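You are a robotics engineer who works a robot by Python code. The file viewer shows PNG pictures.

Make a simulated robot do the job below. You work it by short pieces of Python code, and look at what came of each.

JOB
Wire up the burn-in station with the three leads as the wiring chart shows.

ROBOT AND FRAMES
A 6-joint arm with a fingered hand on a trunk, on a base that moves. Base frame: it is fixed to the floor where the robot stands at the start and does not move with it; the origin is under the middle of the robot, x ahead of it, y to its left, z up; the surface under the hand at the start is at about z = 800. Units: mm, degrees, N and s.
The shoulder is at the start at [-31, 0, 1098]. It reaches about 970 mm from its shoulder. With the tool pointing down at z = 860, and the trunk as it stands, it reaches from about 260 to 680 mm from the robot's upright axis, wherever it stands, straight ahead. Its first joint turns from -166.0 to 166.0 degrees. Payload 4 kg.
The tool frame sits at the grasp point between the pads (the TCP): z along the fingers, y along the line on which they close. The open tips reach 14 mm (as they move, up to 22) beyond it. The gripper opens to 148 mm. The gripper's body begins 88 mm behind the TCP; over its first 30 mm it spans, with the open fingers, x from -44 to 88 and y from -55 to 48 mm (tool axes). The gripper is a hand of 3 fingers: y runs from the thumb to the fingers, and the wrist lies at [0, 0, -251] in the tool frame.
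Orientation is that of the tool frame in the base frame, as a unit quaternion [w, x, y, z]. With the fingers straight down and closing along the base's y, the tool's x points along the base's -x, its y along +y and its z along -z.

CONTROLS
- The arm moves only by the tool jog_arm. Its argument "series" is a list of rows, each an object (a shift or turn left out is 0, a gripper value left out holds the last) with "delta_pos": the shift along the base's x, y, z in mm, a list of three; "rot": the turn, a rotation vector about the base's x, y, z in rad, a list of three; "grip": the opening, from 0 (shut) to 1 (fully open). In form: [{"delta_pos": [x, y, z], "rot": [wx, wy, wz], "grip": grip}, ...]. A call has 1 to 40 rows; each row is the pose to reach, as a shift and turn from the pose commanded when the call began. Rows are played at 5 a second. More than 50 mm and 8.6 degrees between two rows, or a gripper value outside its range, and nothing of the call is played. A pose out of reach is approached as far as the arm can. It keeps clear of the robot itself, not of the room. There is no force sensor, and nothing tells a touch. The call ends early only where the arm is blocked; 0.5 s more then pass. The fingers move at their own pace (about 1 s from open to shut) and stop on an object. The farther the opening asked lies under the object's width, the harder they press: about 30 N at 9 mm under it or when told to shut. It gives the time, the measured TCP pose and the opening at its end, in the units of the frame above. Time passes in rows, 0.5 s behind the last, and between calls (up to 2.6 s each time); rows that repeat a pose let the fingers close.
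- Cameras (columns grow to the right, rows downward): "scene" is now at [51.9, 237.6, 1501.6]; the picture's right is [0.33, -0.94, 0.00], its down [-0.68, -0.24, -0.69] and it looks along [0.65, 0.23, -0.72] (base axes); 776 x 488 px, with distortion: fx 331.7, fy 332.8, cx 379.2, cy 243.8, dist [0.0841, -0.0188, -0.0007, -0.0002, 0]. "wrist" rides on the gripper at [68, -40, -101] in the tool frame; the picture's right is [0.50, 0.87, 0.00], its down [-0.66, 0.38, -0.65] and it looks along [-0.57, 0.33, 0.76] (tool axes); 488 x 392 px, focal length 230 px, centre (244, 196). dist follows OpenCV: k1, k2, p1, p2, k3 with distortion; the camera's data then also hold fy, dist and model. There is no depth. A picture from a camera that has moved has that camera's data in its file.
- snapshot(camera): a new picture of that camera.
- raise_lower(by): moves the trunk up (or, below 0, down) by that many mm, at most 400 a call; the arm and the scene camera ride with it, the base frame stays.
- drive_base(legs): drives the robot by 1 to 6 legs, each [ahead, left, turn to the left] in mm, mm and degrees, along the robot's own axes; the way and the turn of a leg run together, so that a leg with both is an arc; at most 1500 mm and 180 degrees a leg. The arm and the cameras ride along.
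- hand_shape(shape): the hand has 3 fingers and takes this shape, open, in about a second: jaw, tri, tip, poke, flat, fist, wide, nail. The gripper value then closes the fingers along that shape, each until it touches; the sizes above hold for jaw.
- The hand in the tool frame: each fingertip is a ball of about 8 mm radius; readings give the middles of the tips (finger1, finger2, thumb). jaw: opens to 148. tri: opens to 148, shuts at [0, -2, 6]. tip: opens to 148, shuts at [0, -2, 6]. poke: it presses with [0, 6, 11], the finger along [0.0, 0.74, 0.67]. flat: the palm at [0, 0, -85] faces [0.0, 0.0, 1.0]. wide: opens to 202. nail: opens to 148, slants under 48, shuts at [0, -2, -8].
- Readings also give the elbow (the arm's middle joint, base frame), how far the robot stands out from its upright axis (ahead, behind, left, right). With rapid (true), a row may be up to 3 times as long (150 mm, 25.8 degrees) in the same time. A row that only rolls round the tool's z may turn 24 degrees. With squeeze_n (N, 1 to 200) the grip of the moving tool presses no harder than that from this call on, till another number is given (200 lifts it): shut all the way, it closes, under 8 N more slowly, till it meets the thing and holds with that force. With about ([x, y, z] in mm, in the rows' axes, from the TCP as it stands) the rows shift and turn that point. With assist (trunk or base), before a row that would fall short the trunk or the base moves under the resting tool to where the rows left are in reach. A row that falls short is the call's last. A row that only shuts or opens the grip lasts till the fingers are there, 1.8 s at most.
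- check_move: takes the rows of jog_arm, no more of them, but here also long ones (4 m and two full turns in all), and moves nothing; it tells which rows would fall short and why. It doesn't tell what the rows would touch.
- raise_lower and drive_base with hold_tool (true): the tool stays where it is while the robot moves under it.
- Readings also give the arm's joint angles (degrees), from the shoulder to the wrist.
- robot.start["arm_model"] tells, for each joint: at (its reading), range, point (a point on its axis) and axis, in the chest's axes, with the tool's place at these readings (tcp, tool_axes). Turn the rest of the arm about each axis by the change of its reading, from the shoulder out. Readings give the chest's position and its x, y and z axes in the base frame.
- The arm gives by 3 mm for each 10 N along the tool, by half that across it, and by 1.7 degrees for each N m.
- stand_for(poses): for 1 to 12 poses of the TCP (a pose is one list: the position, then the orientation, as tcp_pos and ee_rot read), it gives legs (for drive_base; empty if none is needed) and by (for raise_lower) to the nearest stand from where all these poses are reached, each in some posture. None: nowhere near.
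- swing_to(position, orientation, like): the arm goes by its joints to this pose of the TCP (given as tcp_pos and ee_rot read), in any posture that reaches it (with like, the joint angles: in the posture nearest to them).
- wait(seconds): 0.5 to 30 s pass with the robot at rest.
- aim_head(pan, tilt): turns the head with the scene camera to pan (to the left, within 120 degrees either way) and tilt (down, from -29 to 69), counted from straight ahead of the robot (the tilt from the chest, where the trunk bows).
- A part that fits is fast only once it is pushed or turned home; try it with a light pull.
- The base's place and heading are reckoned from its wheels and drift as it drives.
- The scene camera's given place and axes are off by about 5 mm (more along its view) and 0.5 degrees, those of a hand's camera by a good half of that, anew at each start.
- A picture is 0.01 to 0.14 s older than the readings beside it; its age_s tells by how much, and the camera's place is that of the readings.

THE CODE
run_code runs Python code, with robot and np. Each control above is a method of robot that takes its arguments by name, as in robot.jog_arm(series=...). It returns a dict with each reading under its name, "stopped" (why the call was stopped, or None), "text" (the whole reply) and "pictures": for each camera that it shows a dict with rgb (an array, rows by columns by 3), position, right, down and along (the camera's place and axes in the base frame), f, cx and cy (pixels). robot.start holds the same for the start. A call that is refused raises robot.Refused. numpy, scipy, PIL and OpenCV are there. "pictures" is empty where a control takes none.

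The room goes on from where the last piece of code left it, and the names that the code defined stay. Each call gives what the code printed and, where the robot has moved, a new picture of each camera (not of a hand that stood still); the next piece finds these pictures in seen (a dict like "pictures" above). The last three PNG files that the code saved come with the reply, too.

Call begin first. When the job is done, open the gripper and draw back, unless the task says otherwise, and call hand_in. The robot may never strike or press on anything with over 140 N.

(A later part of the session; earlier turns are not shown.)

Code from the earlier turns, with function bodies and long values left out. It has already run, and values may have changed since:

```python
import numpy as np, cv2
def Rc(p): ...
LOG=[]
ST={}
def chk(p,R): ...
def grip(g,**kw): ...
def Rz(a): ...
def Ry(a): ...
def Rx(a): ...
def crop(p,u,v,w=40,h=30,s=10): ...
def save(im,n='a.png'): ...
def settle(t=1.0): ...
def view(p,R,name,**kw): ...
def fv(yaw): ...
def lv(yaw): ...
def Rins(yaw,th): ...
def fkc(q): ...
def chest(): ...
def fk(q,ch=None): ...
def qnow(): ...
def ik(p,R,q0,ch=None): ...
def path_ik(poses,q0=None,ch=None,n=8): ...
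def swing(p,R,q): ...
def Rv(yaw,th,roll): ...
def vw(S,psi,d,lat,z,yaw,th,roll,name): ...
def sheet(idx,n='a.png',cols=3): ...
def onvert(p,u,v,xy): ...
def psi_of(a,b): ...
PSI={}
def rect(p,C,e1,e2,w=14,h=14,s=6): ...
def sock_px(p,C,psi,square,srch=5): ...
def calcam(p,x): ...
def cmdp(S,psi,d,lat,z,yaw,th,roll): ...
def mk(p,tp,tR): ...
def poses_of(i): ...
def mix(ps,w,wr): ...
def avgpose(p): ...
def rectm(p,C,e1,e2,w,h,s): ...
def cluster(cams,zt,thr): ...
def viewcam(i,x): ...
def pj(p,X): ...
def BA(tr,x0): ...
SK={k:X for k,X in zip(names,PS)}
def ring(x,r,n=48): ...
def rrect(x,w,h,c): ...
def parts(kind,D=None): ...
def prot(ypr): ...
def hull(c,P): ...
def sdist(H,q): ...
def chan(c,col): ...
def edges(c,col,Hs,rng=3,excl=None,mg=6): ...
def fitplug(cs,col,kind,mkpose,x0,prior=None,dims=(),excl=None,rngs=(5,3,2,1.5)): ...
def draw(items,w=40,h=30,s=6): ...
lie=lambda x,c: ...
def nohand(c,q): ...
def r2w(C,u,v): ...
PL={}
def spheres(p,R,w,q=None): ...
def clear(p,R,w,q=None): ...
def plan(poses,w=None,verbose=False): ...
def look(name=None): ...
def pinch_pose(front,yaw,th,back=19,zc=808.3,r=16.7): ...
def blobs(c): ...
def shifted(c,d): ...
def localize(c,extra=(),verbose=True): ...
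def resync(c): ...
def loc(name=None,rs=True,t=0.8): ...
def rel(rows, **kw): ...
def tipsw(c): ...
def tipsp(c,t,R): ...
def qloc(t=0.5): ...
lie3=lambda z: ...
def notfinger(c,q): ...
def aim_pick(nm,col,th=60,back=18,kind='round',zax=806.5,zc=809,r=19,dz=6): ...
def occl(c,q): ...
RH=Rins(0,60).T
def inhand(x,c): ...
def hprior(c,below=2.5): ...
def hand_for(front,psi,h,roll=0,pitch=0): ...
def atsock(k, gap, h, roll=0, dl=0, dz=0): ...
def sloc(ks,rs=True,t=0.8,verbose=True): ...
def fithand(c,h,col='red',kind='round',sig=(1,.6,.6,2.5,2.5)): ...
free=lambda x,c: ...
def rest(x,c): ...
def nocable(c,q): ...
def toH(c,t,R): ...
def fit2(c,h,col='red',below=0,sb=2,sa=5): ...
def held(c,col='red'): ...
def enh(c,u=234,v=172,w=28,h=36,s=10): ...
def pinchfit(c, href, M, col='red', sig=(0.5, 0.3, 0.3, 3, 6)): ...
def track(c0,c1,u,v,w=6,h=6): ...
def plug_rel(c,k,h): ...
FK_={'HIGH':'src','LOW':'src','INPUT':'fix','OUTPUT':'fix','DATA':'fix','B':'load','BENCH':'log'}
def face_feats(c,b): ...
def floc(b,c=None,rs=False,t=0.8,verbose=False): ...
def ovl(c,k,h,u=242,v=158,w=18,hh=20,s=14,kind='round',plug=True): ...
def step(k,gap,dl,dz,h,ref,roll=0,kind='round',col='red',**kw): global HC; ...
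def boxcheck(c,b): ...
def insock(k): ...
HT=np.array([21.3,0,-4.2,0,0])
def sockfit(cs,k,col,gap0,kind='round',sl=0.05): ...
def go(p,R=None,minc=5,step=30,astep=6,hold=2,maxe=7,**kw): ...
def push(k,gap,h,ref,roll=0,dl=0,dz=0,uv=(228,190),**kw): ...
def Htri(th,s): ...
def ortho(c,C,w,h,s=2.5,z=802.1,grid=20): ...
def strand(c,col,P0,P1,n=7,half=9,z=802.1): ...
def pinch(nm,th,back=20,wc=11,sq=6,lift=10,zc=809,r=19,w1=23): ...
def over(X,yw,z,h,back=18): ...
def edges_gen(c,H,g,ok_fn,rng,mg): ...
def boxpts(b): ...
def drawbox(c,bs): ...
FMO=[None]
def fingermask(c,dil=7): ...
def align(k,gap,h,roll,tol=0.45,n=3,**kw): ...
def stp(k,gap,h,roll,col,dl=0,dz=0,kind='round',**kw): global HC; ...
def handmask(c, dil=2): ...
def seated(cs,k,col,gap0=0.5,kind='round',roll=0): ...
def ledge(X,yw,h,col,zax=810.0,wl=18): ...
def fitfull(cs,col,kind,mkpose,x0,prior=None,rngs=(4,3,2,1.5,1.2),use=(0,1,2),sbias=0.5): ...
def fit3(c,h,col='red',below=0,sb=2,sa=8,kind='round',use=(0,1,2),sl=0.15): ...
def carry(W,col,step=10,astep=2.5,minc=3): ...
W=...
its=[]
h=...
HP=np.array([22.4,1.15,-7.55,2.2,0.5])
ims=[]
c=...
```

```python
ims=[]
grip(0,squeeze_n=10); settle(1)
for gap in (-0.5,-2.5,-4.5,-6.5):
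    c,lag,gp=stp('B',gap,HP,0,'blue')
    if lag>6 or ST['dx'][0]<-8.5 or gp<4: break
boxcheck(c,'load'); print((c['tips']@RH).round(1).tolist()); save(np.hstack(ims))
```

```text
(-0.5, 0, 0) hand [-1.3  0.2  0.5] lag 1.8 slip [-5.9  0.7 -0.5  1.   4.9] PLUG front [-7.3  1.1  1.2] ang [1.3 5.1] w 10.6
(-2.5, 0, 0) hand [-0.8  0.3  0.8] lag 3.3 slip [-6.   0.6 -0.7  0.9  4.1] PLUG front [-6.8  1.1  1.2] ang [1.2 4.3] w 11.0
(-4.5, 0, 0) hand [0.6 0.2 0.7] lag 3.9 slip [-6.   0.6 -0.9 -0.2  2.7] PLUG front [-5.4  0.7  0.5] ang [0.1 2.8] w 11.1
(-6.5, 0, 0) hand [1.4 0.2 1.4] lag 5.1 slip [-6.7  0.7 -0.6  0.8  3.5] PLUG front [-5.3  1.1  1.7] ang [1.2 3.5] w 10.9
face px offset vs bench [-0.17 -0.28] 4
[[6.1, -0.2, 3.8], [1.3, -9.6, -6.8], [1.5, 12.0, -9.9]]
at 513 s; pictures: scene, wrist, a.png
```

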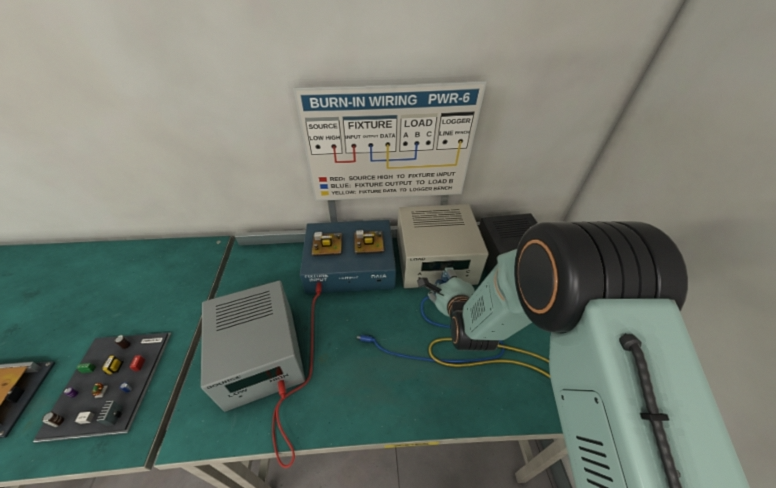

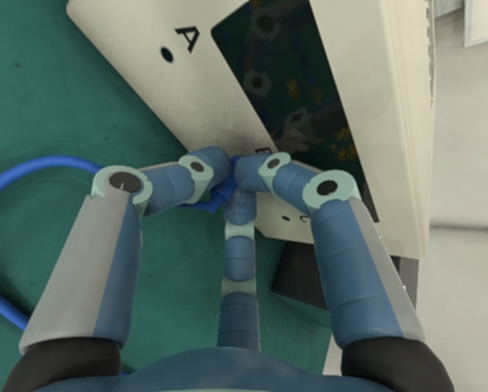

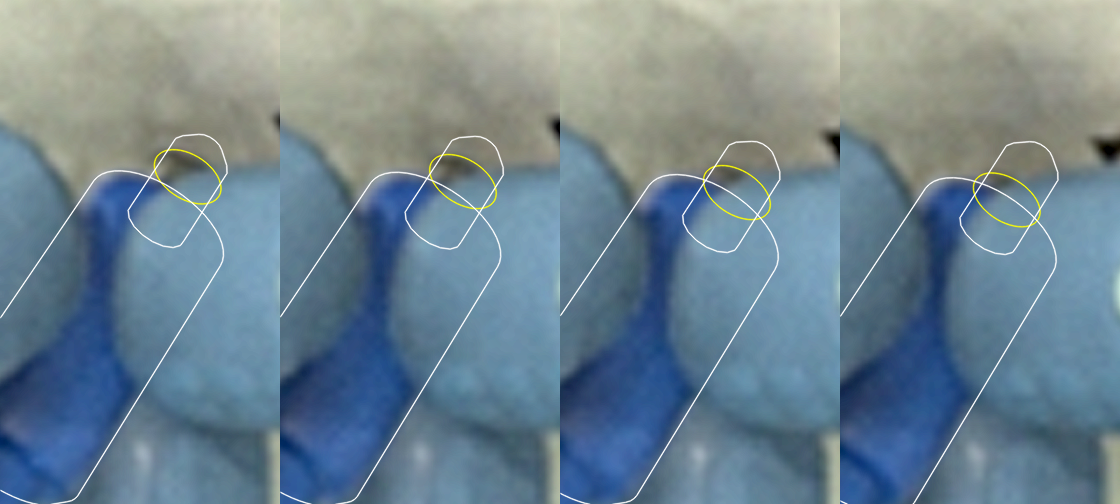

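```python
ims=[]
for gap in (-8.5,-10.5):
    c,lag,gp=stp('B',gap,HP,0,'blue',dz=-0.7)
    if lag>7 or ST['dx'][0]<-9: break
t,R=inhand(HP,c); gh=-(prot([PSI['B'],0,0]).T@(t-SK['B']))[0]
go(*atsock('B',gh,HP),minc=-20,step=2,maxe=14); grip(34/148); settle(1)
go(*atsock('B',5,HT),minc=-14,step=3); c=floc('load',rs=True); x,it=seated([c],'B','blue',gap0=gp-0.5); save(np.hstack([draw(it,35,35,7),enh(c,240,162,35,35,7)])); boxcheck(c,'load')
```

```text
(-8.5, 0, -0.7) hand [4.2 0.3 0.6] lag 4.3 slip [-6.4  0.3 -0.3  2.3  5.6] PLUG front [-2.3  1.2  1.6] ang [2.5 5.6] w 10.9
(-10.5, 0, -0.7) hand [5.5 0.1 0.4] lag 5.0 slip [-6.5  0.3 -0.3  3.9  7.5] PLUG front [-1.1  1.3  2. ] ang [4.1 7.6] w 10.9
B gap,yaw,pitch [ 0.48 -1.    0.64] [0.19 0.78 1.1 ] -0.44
face px offset vs bench [ 0.05 -0.23] 6
at 523 s; pictures: scene, wrist, a.png
```

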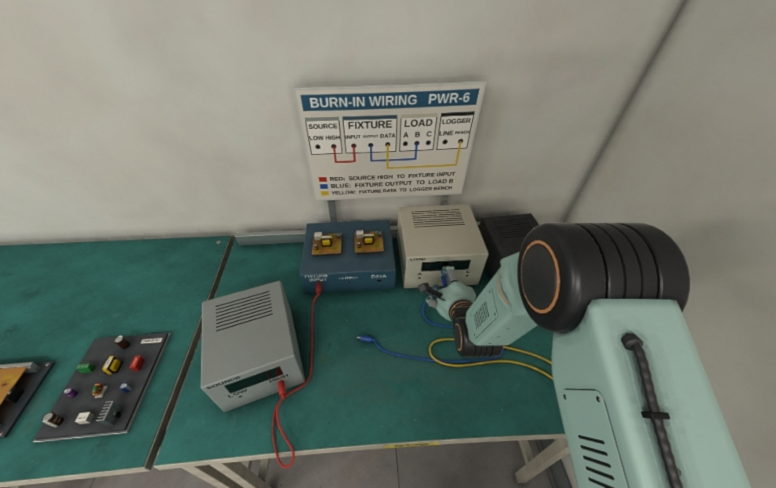

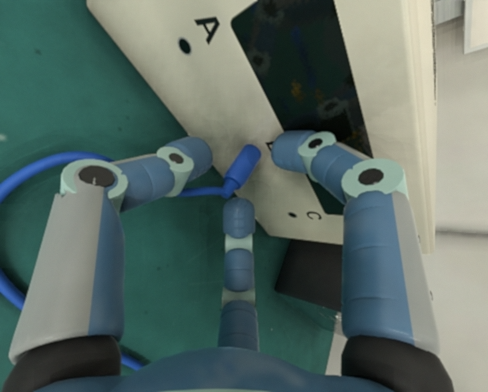

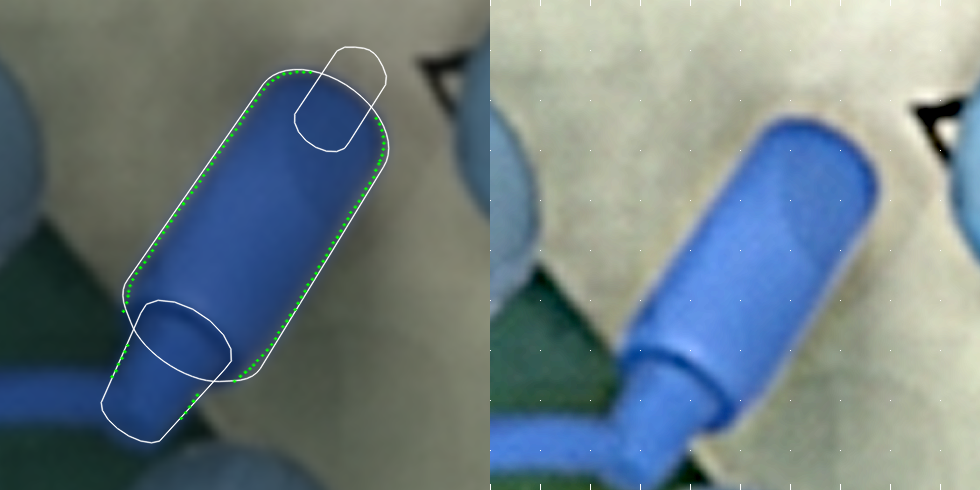

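```python
def confirm(k,col,gap0,h,roll=0,kind='round',uv=(238,186),gaps=(-3,-6.5),sq=13):
    global ims
    go(*atsock(k,gap0,h,roll=roll),minc=-4,step=3,astep=3); c=floc(FK_[k],rs=True); go(*atsock(k,gap0,h,roll=roll),minc=-4,step=3)
    grip(0,squeeze_n=6); c1=floc(FK_[k],t=2); ims=[enh(c1,236,172,24,36,8)]
    c1,lag,d=push(k,gap0-1.5,h,c1,uv=uv,roll=roll,squeeze_n=sq)
    for gap in gaps:
        c,lag,d=push(k,gap0+gap,h,c1,uv=uv,roll=roll)
        if lag>7 or np.linalg.norm(d)>4.5: break
    t,R=inhand(h,c); gh=-(prot([PSI[k],0,0]).T@(t-SK[k]))[0]
    go(*atsock(k,gh+0.3,h,roll=roll),minc=-20,step=2,maxe=14); grip(34/148); settle(1)
HT4=Htri(76,20)
confirm('B','blue',0.5,HT4)
go(*atsock('B',5,HT),minc=-14,step=3,astep=3); c=floc('load',rs=True); x,it=seated([c],'B','blue'); boxcheck(c,'load'); save(np.hstack(ims))
```

```text
cmd gap -1.0 hand gap -0.72 l,z [ 0.49 -0.13] lag 0.3 slip px (array([0.88, 0.5 ]), 0.95) w 5.9
cmd gap -2.5 hand gap -0.87 l,z [ 0.34 -0.14] lag 1.6 slip px (array([-0.25,  0.  ]), 0.97) w 5.9
cmd gap -6.0 hand gap -1.6 l,z [ 0.59 -0.2 ] lag 4.4 slip px (array([-0.5,  1. ]), 0.97) w 5.9
B gap,yaw,pitch [ 0.49 -0.79  0.03] [0.18 0.74 1.04] -0.49
face px offset vs bench [0.13 0.04] 6
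at 540 s; pictures: scene, wrist, a.png
```

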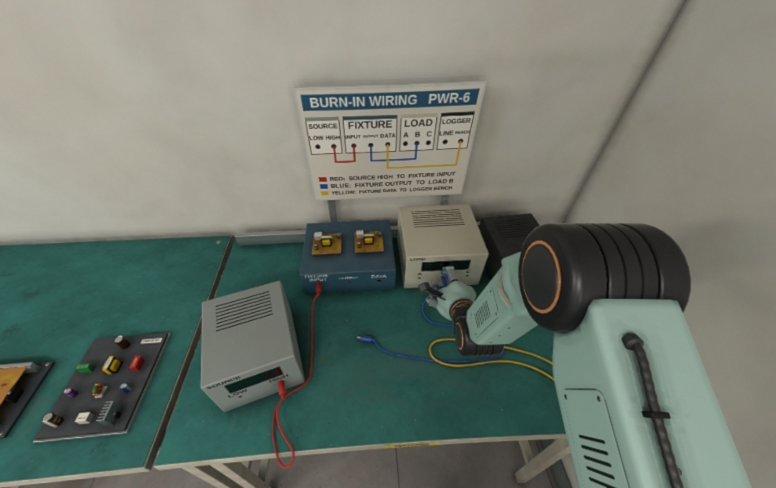

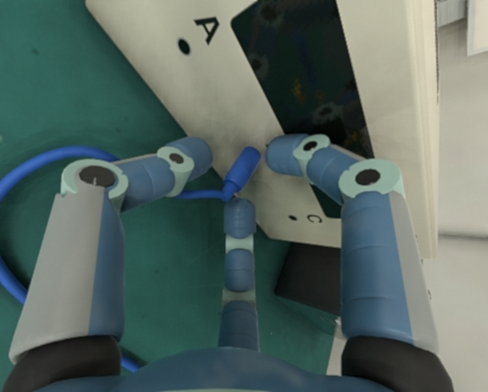

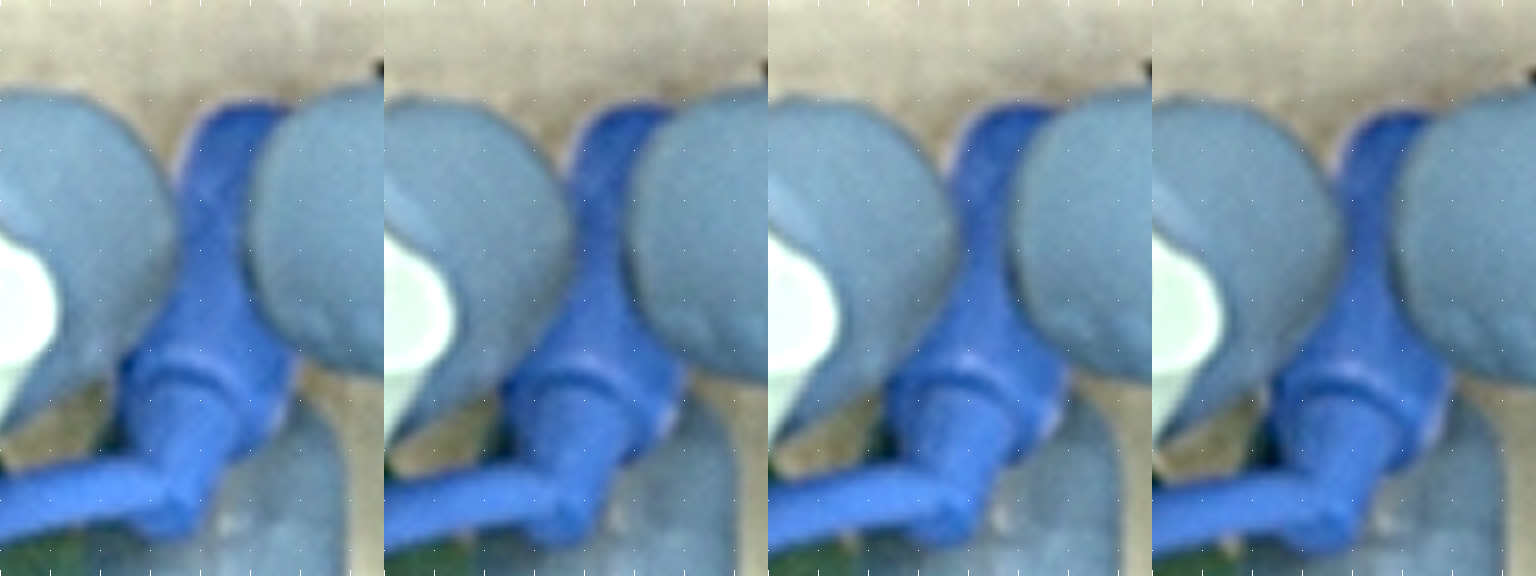

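```python
FMO[0]=None
p,R=atsock('B',20,HT)
W=[(p+[0,0,15],R),(p+[-10,0,70],R),([560,330,940],Rins(60,55)),([520,330,930],Rins(95,45))]
print(plan(W,verbose=True))
for w in W: go(*w,minc=3,step=20)
grip(1.0); c=loc(); a=ortho(c,[540,330],180,130,3)
go([540,200,950],Rins(95,40)); c2=loc(); save(np.vstack([a,ortho(c2,[560,230],180,130,3)]))
```

```text
[662.38 271.08 864.02] [-21.  52. 110.  -1. -48.  58.] 15.5 ('f1tip', 'load') None
[652.38 271.08 919.02] [-21.  44. 115.   0. -44.  58.] 18.6 ('f1tip', 'load') None
[560. 330. 940.] [-17.  38. 118. -55. -41.  78.] 38.2 ('f1tip', 'load') None
[520. 330. 930.] [ -15.   40.  103. -112.  -47.  104.] 99.3 ('f2tip', 'load') None
((np.float64(15.478846897836235), 'f1tip', 'load'), None)
loc n 28 shift [ 0.41 -1.13 -0.15  0.09 -0.14  0.04] med 0.1
  true-cmd [ 0.74 -0.95  0.59] [ 0.13 -0.43 -0.08]
loc n 21 shift [ 0.24  0.18 -0.39 -0.02  0.03  0.1 ] med 0.09
  true-cmd [-0.74  2.03  0.15] [-0.03  0.17  0.2 ]
at 550 s; pictures: scene, wrist, a.png
```

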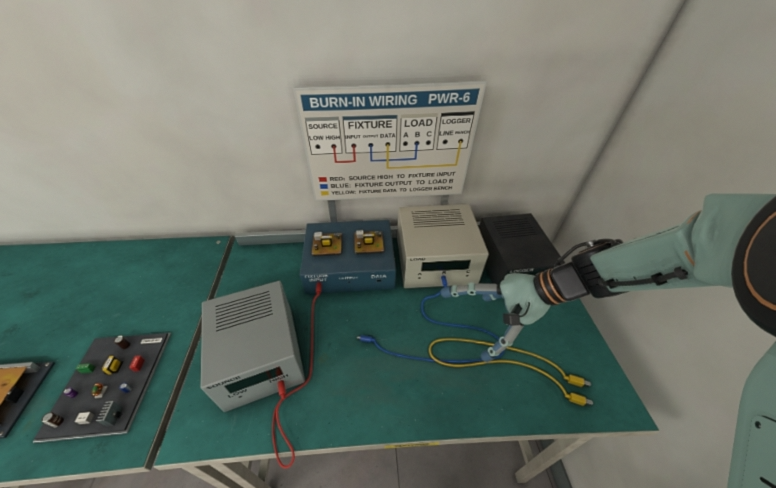

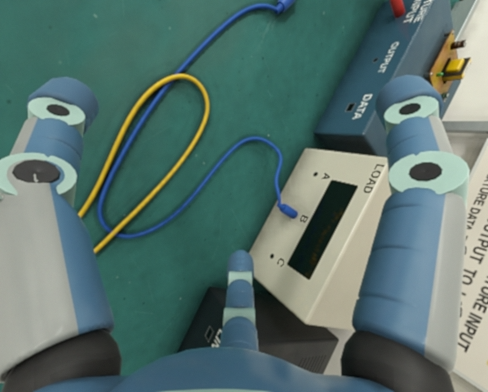

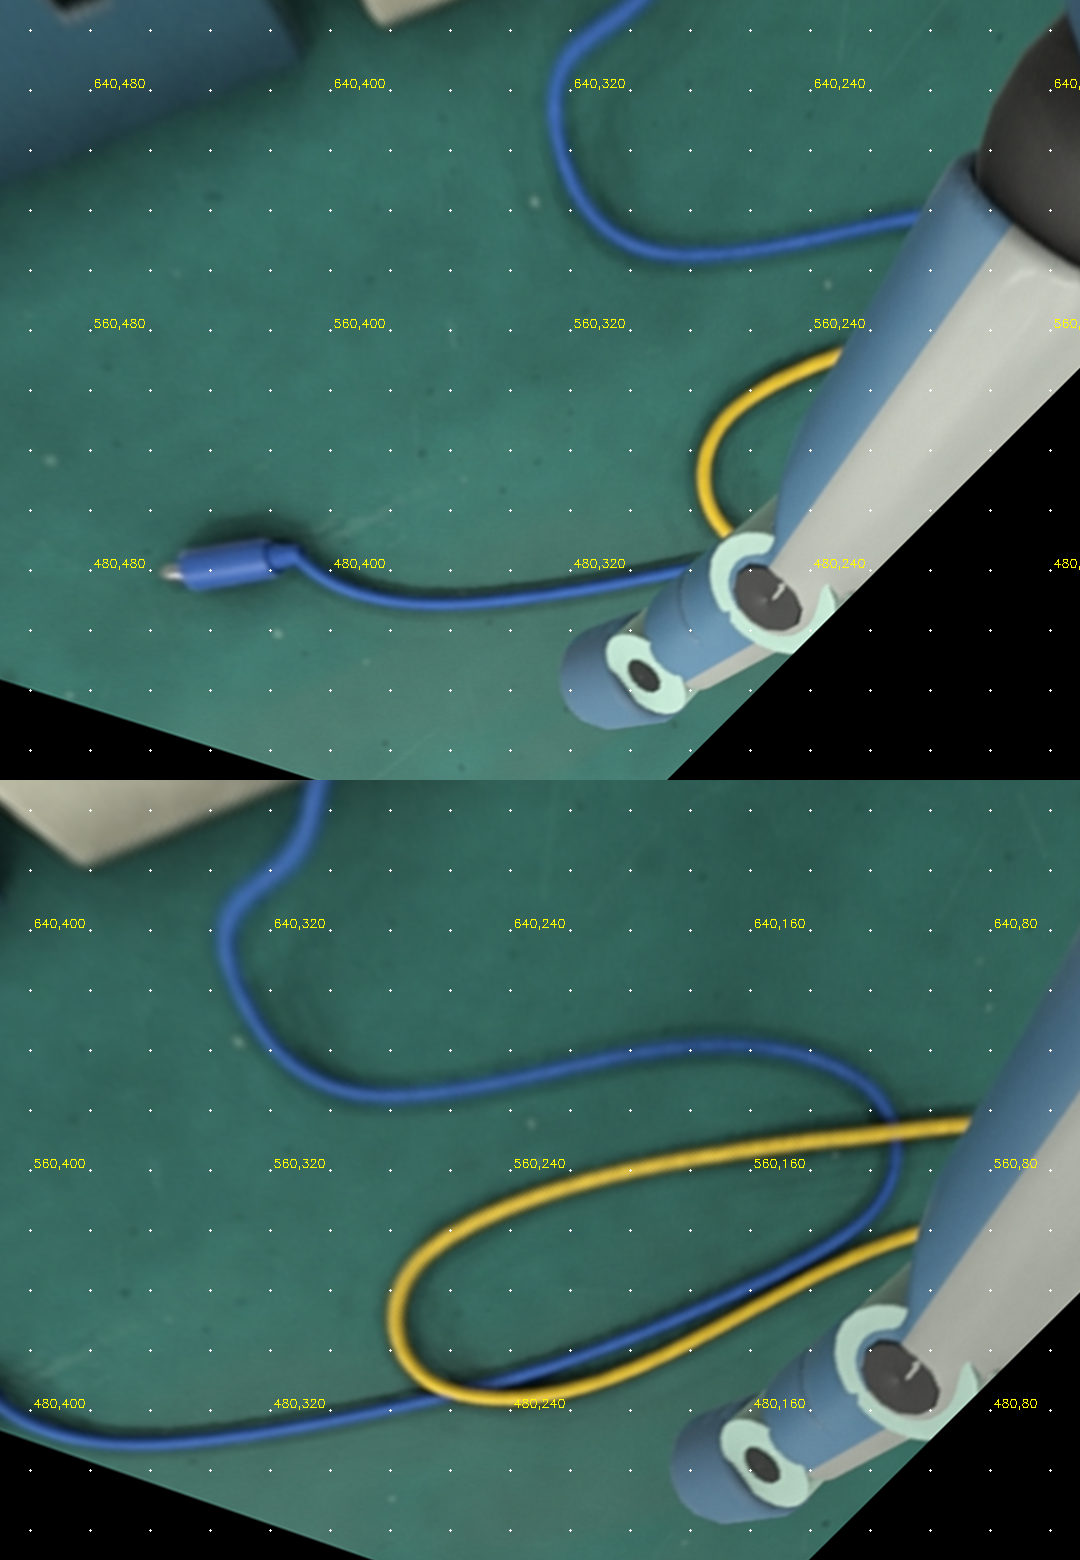

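```python
print(strand(c,'blue',[587,270],[586,312],n=7,half=7).round(1).tolist()); spB=strand(c2,'blue',[587,270],[586,312],n=7,half=7); print(spB.round(1).tolist())
go([500,380,900],Rins(100,55)); grip(30/148)
g,Rg=pinch_pose(PL['blue2'],PL['blue2'][3],60,zc=809,r=19,back=20)
go(g+[0,0,35],Rg); c=loc(); go(g+[0,0,7],Rg,minc=0,step=8); c=loc()
FMO[0]=handmask(c,1); x,sd,it,e=fitfull([c],'blue','round',lie3(806.5),PL['blue2'][[0,1,3]]); FMO[0]=None; print(x,sd,e,PL['blue2']); save(draw(it,30,30,8),'b.png')
PL['blue2']=np.array([x[0],x[1],806.5,x[2]])
cA,c=pinch('blue2',60,back=20,lift=14,wc=10)
h0=toH(cA,PL['blue2'][:3],prot([PL['blue2'][3],0,0])); print(h0)
```

```text
[[585.4, 270.0], [585.0, 277.0], [585.0, 284.0], [585.9, 291.0], [588.0, 298.0], [591.4, 305.1], [592.7, 312.2]]
[[585.2, 270.0], [584.7, 276.9], [584.8, 284.0], [585.6, 291.0], [587.3, 298.0], [590.4, 305.1], [592.4, 312.2]]
loc n 9 shift [ 0.01 -0.5  -0.12 -0.01 -0.02 -0.01] med 0.12
  true-cmd [-0.21 -1.61 -0.68] [-0.15 -0.07 -0.32]
loc n 11 shift [-0.17 -0.2   0.03 -0.02 -0.06  0.04] med 0.16
  true-cmd [0.14 0.06 0.56] [-0.2  -0.09  0.17]
[479.58 442.21  98.58] [0.09 0.12 0.29] -0.3545522699938553 [479.06 442.28 806.45 102.2   26.21   6.47]
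loc n 14 shift [ 1.02  0.33 -0.43  0.   -0.04  0.05] med 0.13
  true-cmd [-0.25  0.6  -1.19] [ 0.12 -0.02  0.06]
[[-3.5, 0.5, 32.7], [-21.1, -19.6, 2.3], [-20.0, 19.8, 3.0]]
loc n 13 shift [ 0.12 -0.74  0.28 -0.01 -0.08 -0.08] med 0.15
  true-cmd [ 0.09 -0.18  0.76] [ 0.02 -0.04 -0.07]
22.2 [[-5.2, -0.8, 27.3], [-20.0, -15.1, 2.5], [-20.2, 15.5, 1.8]]
loc n 11 shift [ 0.6  -0.25  0.18  0.05 -0.05 -0.03] med 0.18
  true-cmd [-0.04 -0.28  1.2 ] [ 0.08 -0.   -0.01]
12.7 [[-14.4, 0.1, 17.6], [-19.0, -10.8, 4.0], [-20.4, 11.3, 3.8]]
loc n 13 shift [ 0.16 -0.34 -0.47 -0.   -0.01 -0.03] med 0.21
  true-cmd [-0.03 -0.29 -0.1 ] [ 0.1   0.03 -0.03]
12.7 [[6.3, -0.0, 5.3], [1.7, -10.9, -8.2], [0.3, 11.2, -8.5]]
[ 20.67  -0.09 -12.3   -0.06  -0.2 ]
at 568 s; pictures: scene, wrist, b.png, a.png
```

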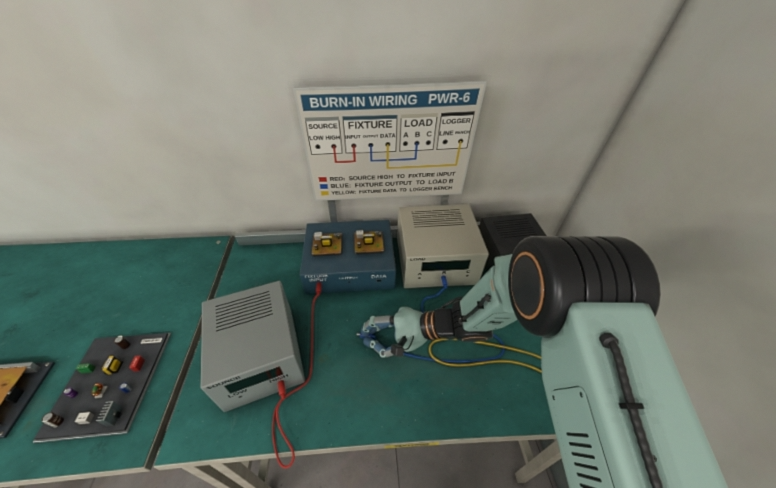

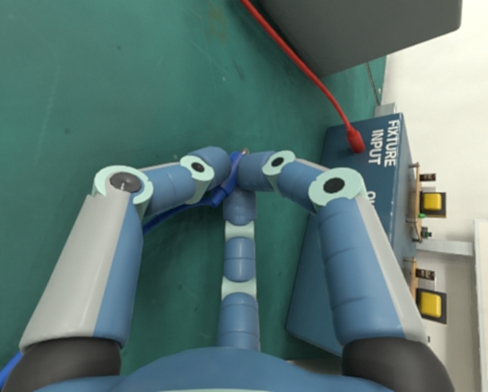

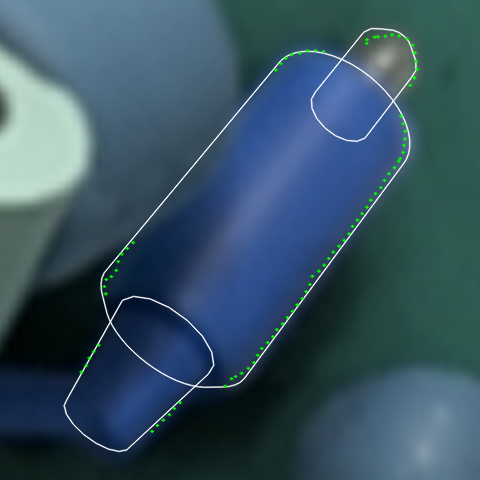

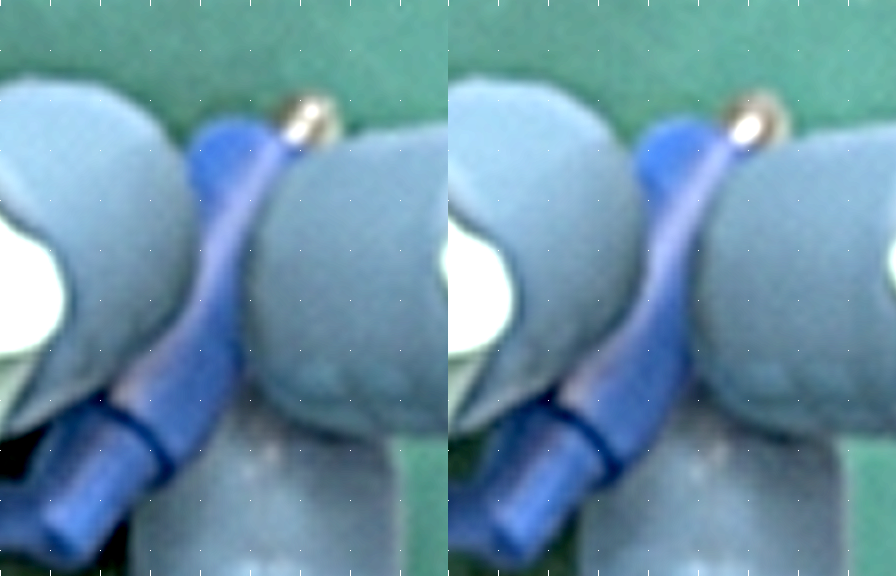

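```python
HP=np.array([20.7,0,-12.3,0,0]); X=np.array([585.2,288,0]); yw=103
c=carry([over([515,380],101,818,HP,20),over([555,330],102,818,HP,20),over(X,yw,819,HP,20)],'blue',step=6,minc=0)
c=loc(); go(*over(X,yw,813,HP,20),step=2,minc=-3); c=loc(); t,Rp=inhand(HP,c); print('axis point',t-20*Rp[:,0],ST['r']['width'])
save(enh(c,234,172,60,60,6),'b.png')
```

```text
[515.13 379.31 830.3 ] [ -15.   62.   90. -100.  -60.   87.] 13.1 ('f2tip', 'table') None
[555.15 329.32 830.3 ] [  -9.   65.   82. -108.  -64.   92.] 13.1 ('f2tip', 'table') None
[585.36 287.32 831.3 ] [  -5.   67.   74. -114.  -69.   96.] 13.4 ('f2tip', 'table') None
((np.float64(13.086267727846575), 'f2tip', 'table'), None)
12.7 0.18
12.7 0.17
12.7 0.18
loc n 14 shift [ 0.51  0.57 -0.31  0.11 -0.08 -0.  ] med 0.15
  true-cmd [0.32 0.39 0.42] [ 0.23 -0.02  0.09]
loc n 16 shift [ 0.13  0.7   0.24  0.01 -0.06  0.01] med 0.1
  true-cmd [-0.04  0.16  0.76] [-0.24 -0.14  0.1 ]
axis point [585.19 288.11 813.75] 12.7
at 578 s; pictures: scene, wrist, a.png, b.png
```

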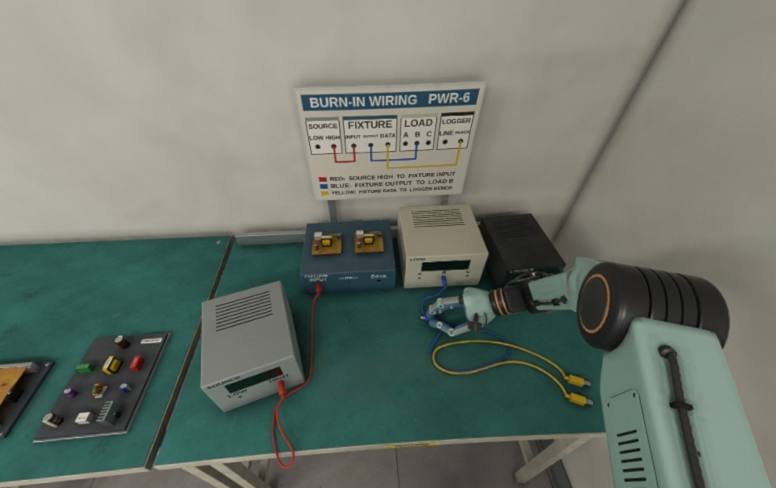

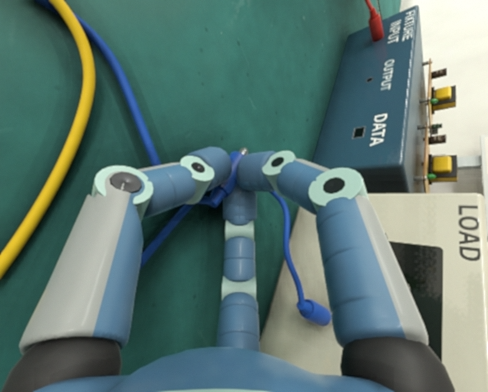

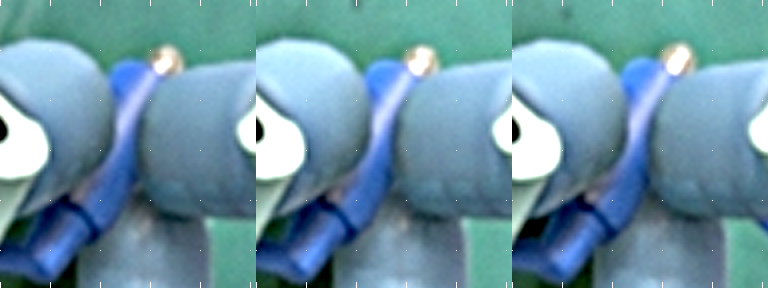

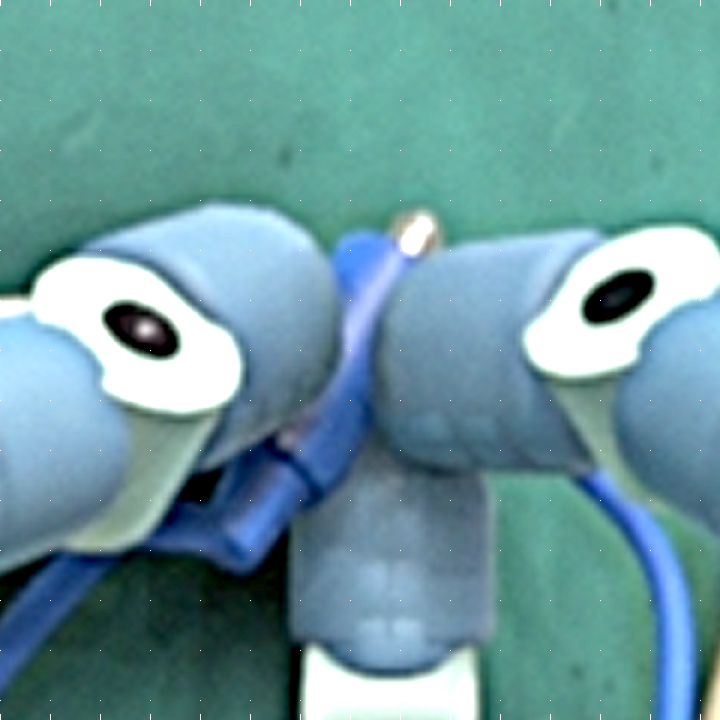

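```python
def over2(X,yw,z,h,back,pit): return hand_for(np.r_[X[:2],z]+back*prot([yw,pit,0])[:,0],yw,h,pitch=pit)
go(*over2(X,yw,813,HP,20,-11),minc=-3,astep=3); c=loc(); t,Rp=inhand(HP,c); print('axis point',t-20*Rp[:,0])
p,R=over2(X,yw,810.2,HP,20,-11); go(p,R,minc=-5,step=1); c=loc(rs=False); ims=[enh(c,234,172,32,40,6)]; print(tipsw(c)[:,2])
grip(10/148,squeeze_n=1.5); c=loc(rs=False,t=1); print(ST['r']['width'],tipsw(c)[:,2]); ims.append(enh(c,234,172,32,40,6))
dz=tipsw(c)[1:,2].mean()-808.0; go(p-[0,0,dz],R,step=1,minc=-6); c=loc(rs=False); print(ST['r']['width'],tipsw(c)[:,2]); ims.append(enh(c,234,172,32,40,6))
FMO[0]=handmask(c,1); h,it=fit3(c,np.array([21.5,0,-8,0,0]),col='blue',below=-1,sb=4); t,Rp=inhand(h,c); print(t,t-20*Rp[:,0]); save(np.hstack(ims+[draw(it,32,40,6)]))
```

```text
loc n 16 shift [-0.19  0.25  0.47  0.06 -0.03 -0.08] med 0.14
  true-cmd [-0.12 -0.08 -0.18] [-0.1   0.08 -0.44]
axis point [585.05 287.9  812.82]
loc n 16 shift [-0.33  0.1   0.06  0.07  0.    0.02] med 0.09
  true-cmd [-0.44 -0.1   0.33] [-0.05  0.06  0.07]
[826.75 814.96 814.39]
loc n 16 shift [-0.28  0.03  0.11  0.03  0.07  0.01] med 0.08
  true-cmd [-0.4  -0.18  0.42] [-0.09  0.13  0.06]
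14.6 [830.1  813.6  813.39]
loc n 14 shift [ 0.62  0.81  0.2   0.05 -0.05 -0.05] med 0.11
  true-cmd [-0.57 -0.07  0.93] [-0.04  0.05  0.02]
15.0 [825.13 809.96 809.19]
inhand [21.29  0.61 -8.16  1.9  10.74] [0.34 0.23 0.33 0.64 1.  ] bias -0.44 77 tips [[-6.5, -1.3, 19.3], [-18.9, -12.4, 4.2], [-19.6, 12.3, 3.2]]
[579.29 308.25 805.77] [584.43 288.92 805.87]
at 587 s; pictures: scene, wrist, a.png
```

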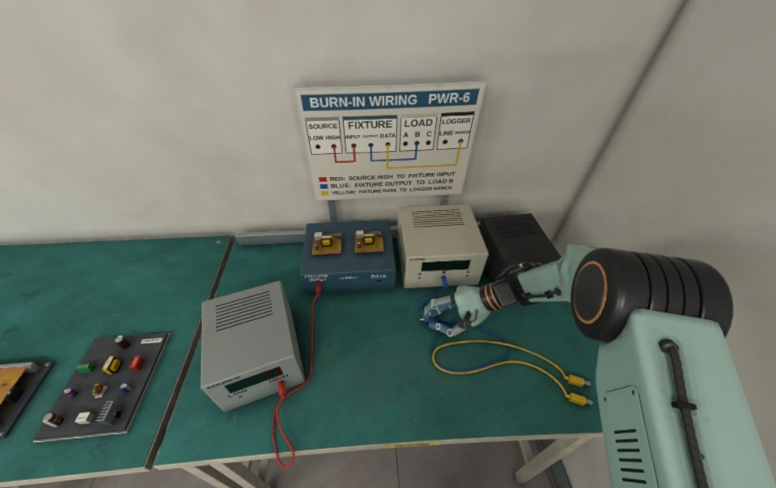

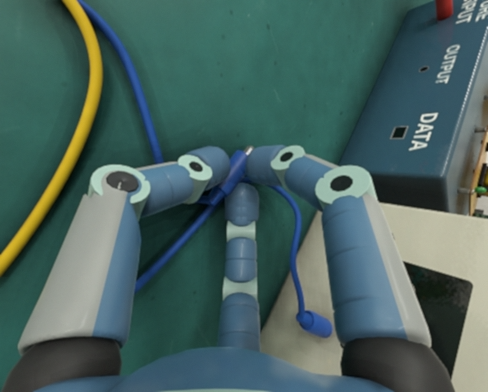

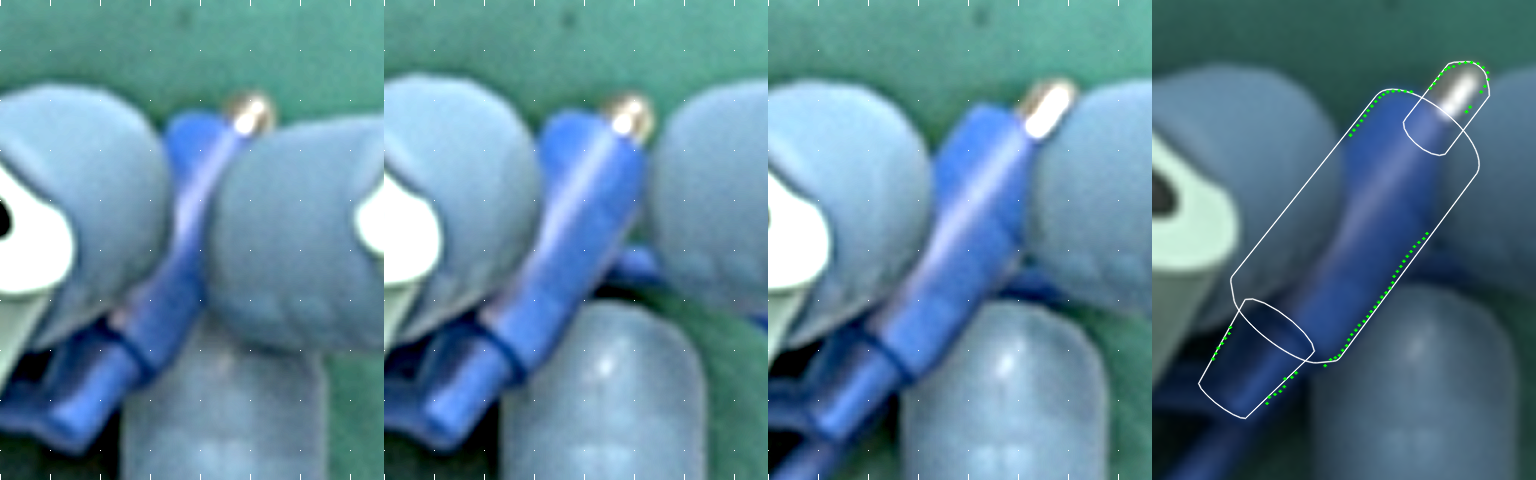

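```python
resync(c); FMO[0]=None
grip(26/148,squeeze_n=6); go(ST['cp']+[0,0,45],minc=-10,step=5); grip(0.7); go([590,285,875],Rins(95,45)); c=loc()
x,sd,it,e=fitfull([c],'blue','round',lie3(806.5),[579.3,308.3,105]); print(x,sd,e)
save(np.hstack([ortho(c,[585,290],60,60,5),draw(it,50,50,6)]))
```

```text
loc n 21 shift [ 0.09 -0.07 -0.57  0.11 -0.08  0.07] med 0.07
  true-cmd [-0.21  0.15 -1.23] [ 0.31 -0.01  0.3 ]
[584.08 310.27  91.69] [0.07 0.13 0.28] -0.6105341575428134
at 593 s; pictures: scene, wrist, a.png
```

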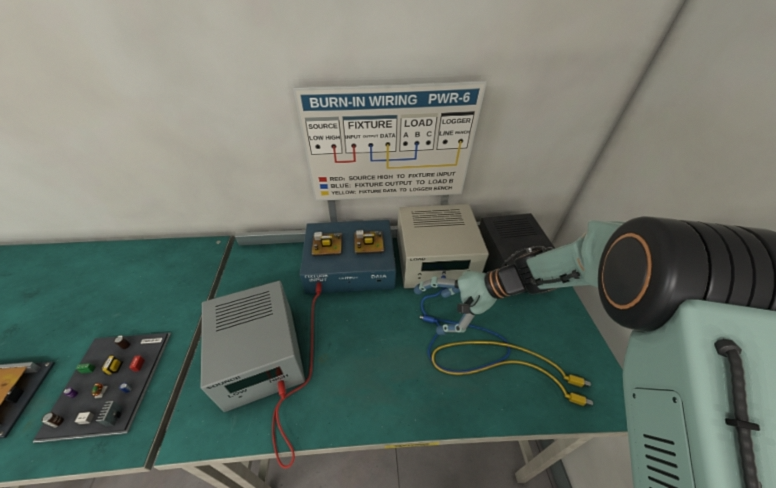

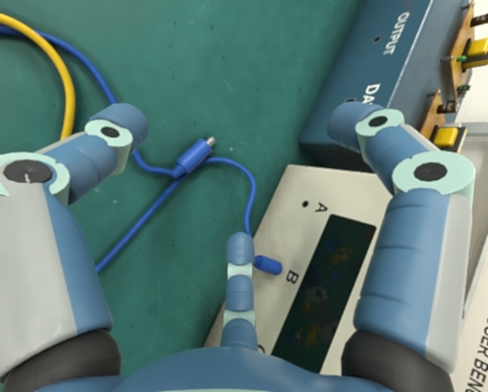

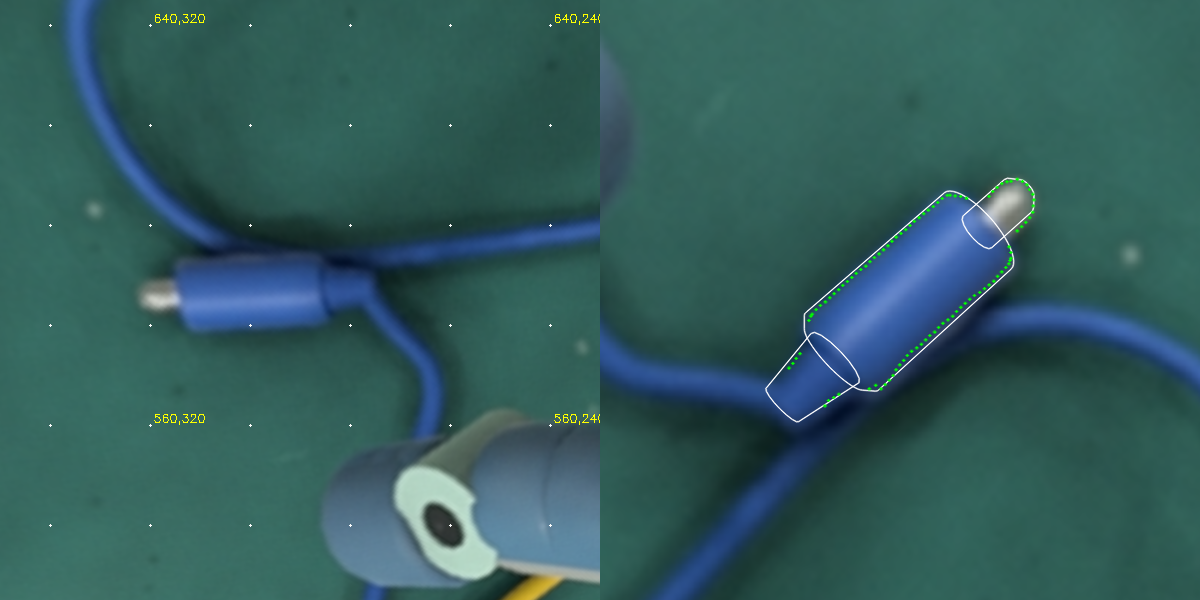

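```python
PL['blue2']=np.array([584.2,310.3,806.5,91.7]); grip(22/148)
g,Rg=pinch_pose(PL['blue2'],90,52,zc=814,r=19,back=14)
go(g+[0,0,25],Rg); c=loc(); go(g,Rg,minc=0,step=5); c=loc(); a=enh(c,234,172,50,45,5)
go(g+19*lv(90)+[0,0,-1],Rg,minc=0,step=2); go(g+14*lv(90),Rg,minc=0,step=3); c=loc(); b=enh(c,234,172,50,45,5)
grip(32/148); g2=g+14*lv(90)+[0,0,4]-5*fv(90); go(g2,Rg,minc=0); c=loc()
FMO[0]=handmask(c,1); x,sd,it,e=fitfull([c],'blue','round',lie3(806.5),[570,310,92],rngs=(8,6,4,3,2,1.5)); FMO[0]=None; print(x,sd,e)
save(np.hstack([a,b,draw(it,50,45,5)]))
```

```text
loc n 16 shift [ 0.42  0.08 -0.01 -0.12 -0.06 -0.01] med 0.1
  true-cmd [ 1.25 -0.35  0.16] [-0.53  0.12 -0.11]
loc n 14 shift [ 0.03  0.12 -0.11  0.1  -0.09 -0.03] med 0.11
  true-cmd [ 0.24 -0.27 -0.1 ] [ 0.07 -0.17 -0.12]
loc n 13 shift [ 0.07  0.15 -0.17  0.08  0.01  0.01] med 0.07
  true-cmd [-1.16  0.82 -0.58] [ 0.11 -0.09 -0.08]
loc n 12 shift [-0.57  0.3  -1.07  0.06  0.03 -0.1 ] med 0.1
  true-cmd [-0.22  0.15 -0.42] [-0.07  0.34 -0.05]
[570.08 312.12  83.29] [0.07 0.11 0.29] -0.3180881431936299
at 606 s; pictures: scene, wrist, a.png
```

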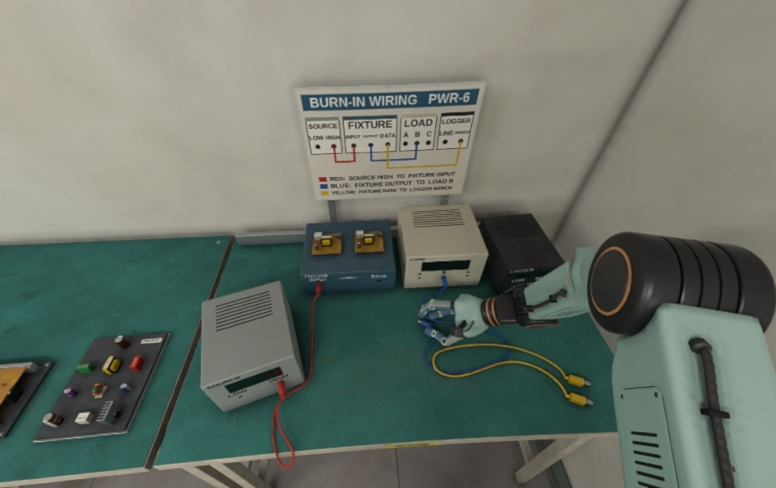

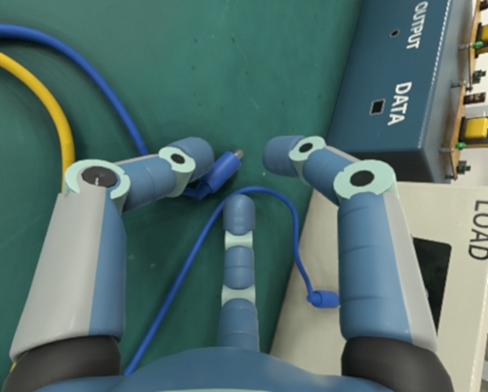

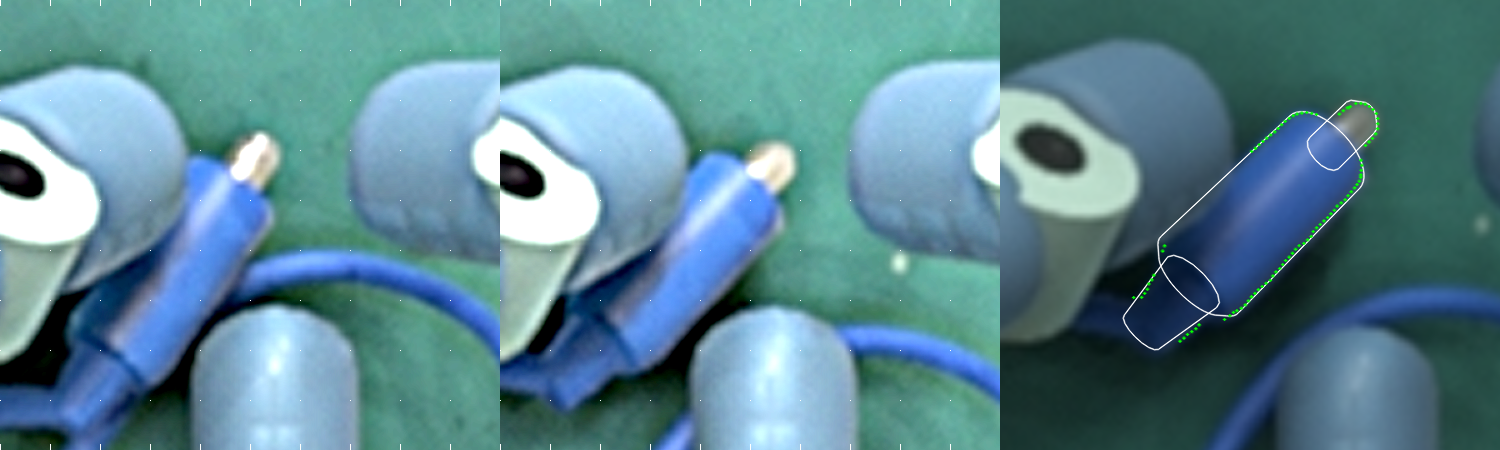

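```python
PL['blue2']=np.array([x[0],x[1],806.5,x[2]])
print(strand(c,'blue',[597,240],[591,285],n=6,half=7).round(1).tolist())
grip(26/148)
cA,c=pinch('blue2',54,back=20,lift=14,wc=10,w1=22)
h0=toH(cA,PL['blue2'][:3],prot([PL['blue2'][3],0,0])); print(h0)
save(ortho(c,[585,280],60,60,5),'b.png')
```

```text
[[594.4, 239.7], [592.7, 248.6], [591.0, 257.5], [589.5, 266.5], [588.3, 275.5], [587.9, 284.6]]
loc n 12 shift [-0.25 -0.64  0.55  0.05 -0.04  0.  ] med 0.09
  true-cmd [ 0.13 -0.46  0.98] [-0.05 -0.11  0.37]
[[-1.9, 0.5, 31.3], [-20.4, -19.1, 5.7], [-20.9, 17.7, 5.9]]
loc n 11 shift [ 0.16  0.11 -0.72  0.   -0.05  0.04] med 0.08
  true-cmd [-0.58 -0.77  1.29] [ 0.05 -0.09  0.05]
21.6 [[-4.8, 0.9, 24.7], [-20.7, -14.0, 4.3], [-21.0, 17.0, 2.5]]
loc n 13 shift [ 0.11  0.04 -0.18  0.   -0.09 -0.08] med 0.11
  true-cmd [ 0.65 -0.72  0.3 ] [ 0.03 -0.06  0.  ]
9.8 [[-10.4, -0.6, 16.7], [-17.0, -12.7, 5.2], [-19.3, 10.9, 2.4]]
loc n 13 shift [ 0.42 -0.44  0.49  0.12 -0.05 -0.03] med 0.1
  true-cmd [ 0.95  0.18 -0.04] [0.27 0.02 0.05]
9.3 [[8.8, 0.1, 6.3], [3.5, -12.5, -8.9], [2.0, 11.6, -9.6]]
[20.98  0.63 -9.16 -0.37  6.  ]
at 617 s; pictures: scene, wrist, a.png, b.png
```

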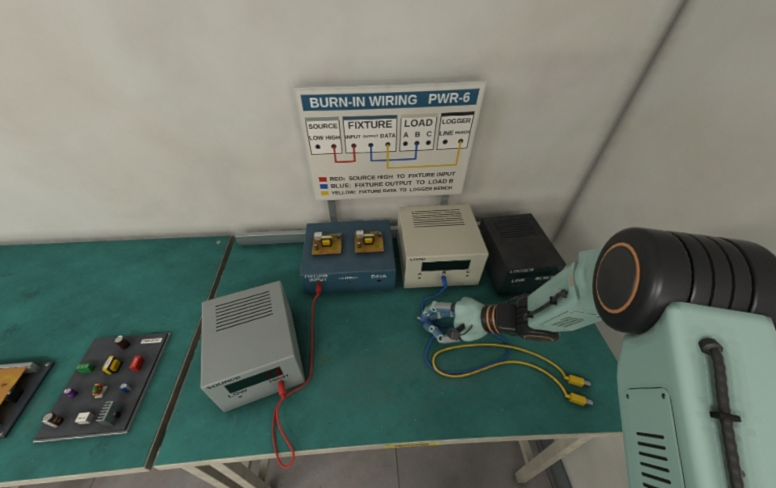

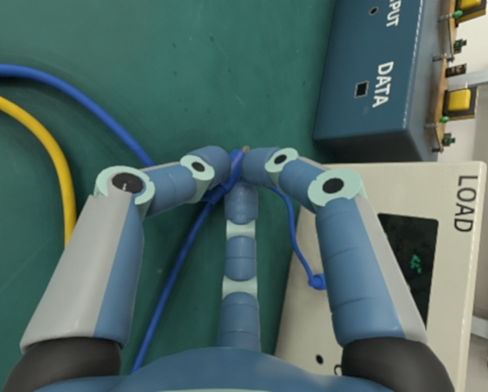

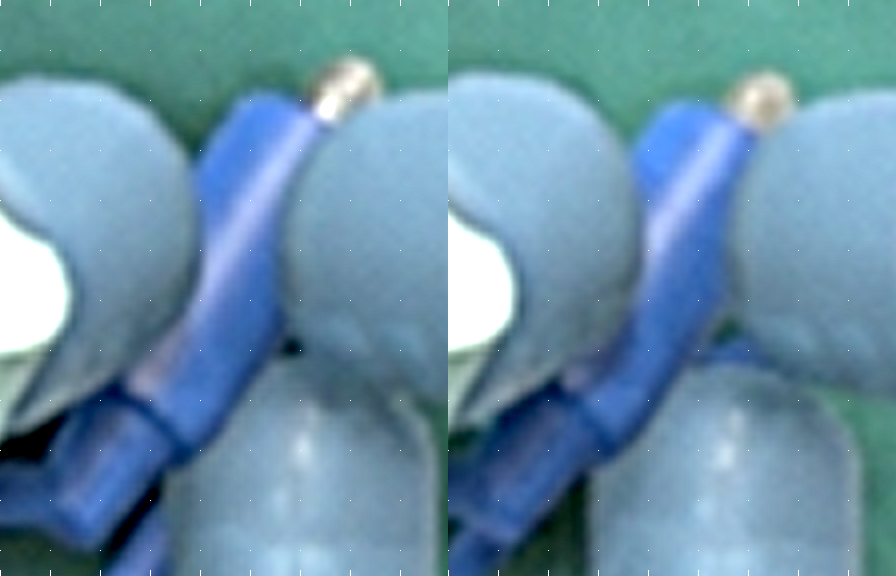

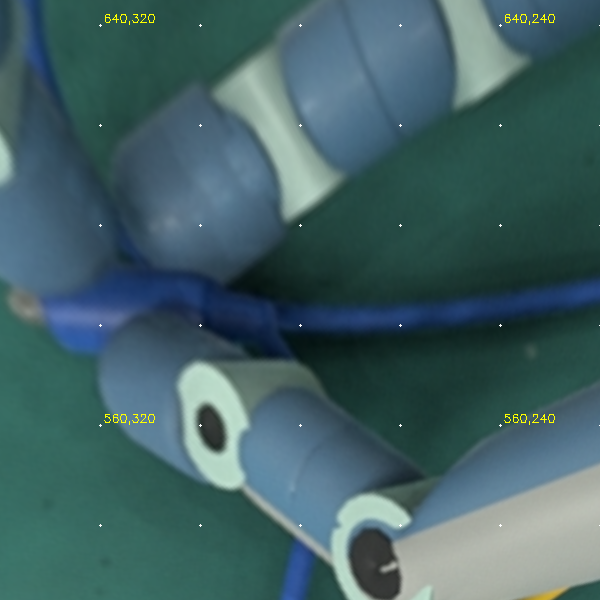

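```python
sp=strand(c,'blue',[585,236],[581.3,276],n=6,half=6); print(sp.round(1).tolist())
FMO[0]=handmask(c,1); h,it=fit3(c,h0,col='blue',below=3.5); save(draw(it,32,40,8),'b.png')
```

```text
[[584.3, 235.9], [583.2, 243.9], [582.2, 251.9], [581.5, 259.9], [581.2, 267.9], [581.3, 276.0]]
inhand [ 23.14   0.19 -12.42   1.2    3.91] [0.38 0.25 0.34 0.65 0.88] bias -0.55 63 tips [[-13.0, 0.2, 19.7], [-19.6, -12.3, 4.9], [-20.7, 11.9, 4.3]]
at 617 s; pictures: b.png
```

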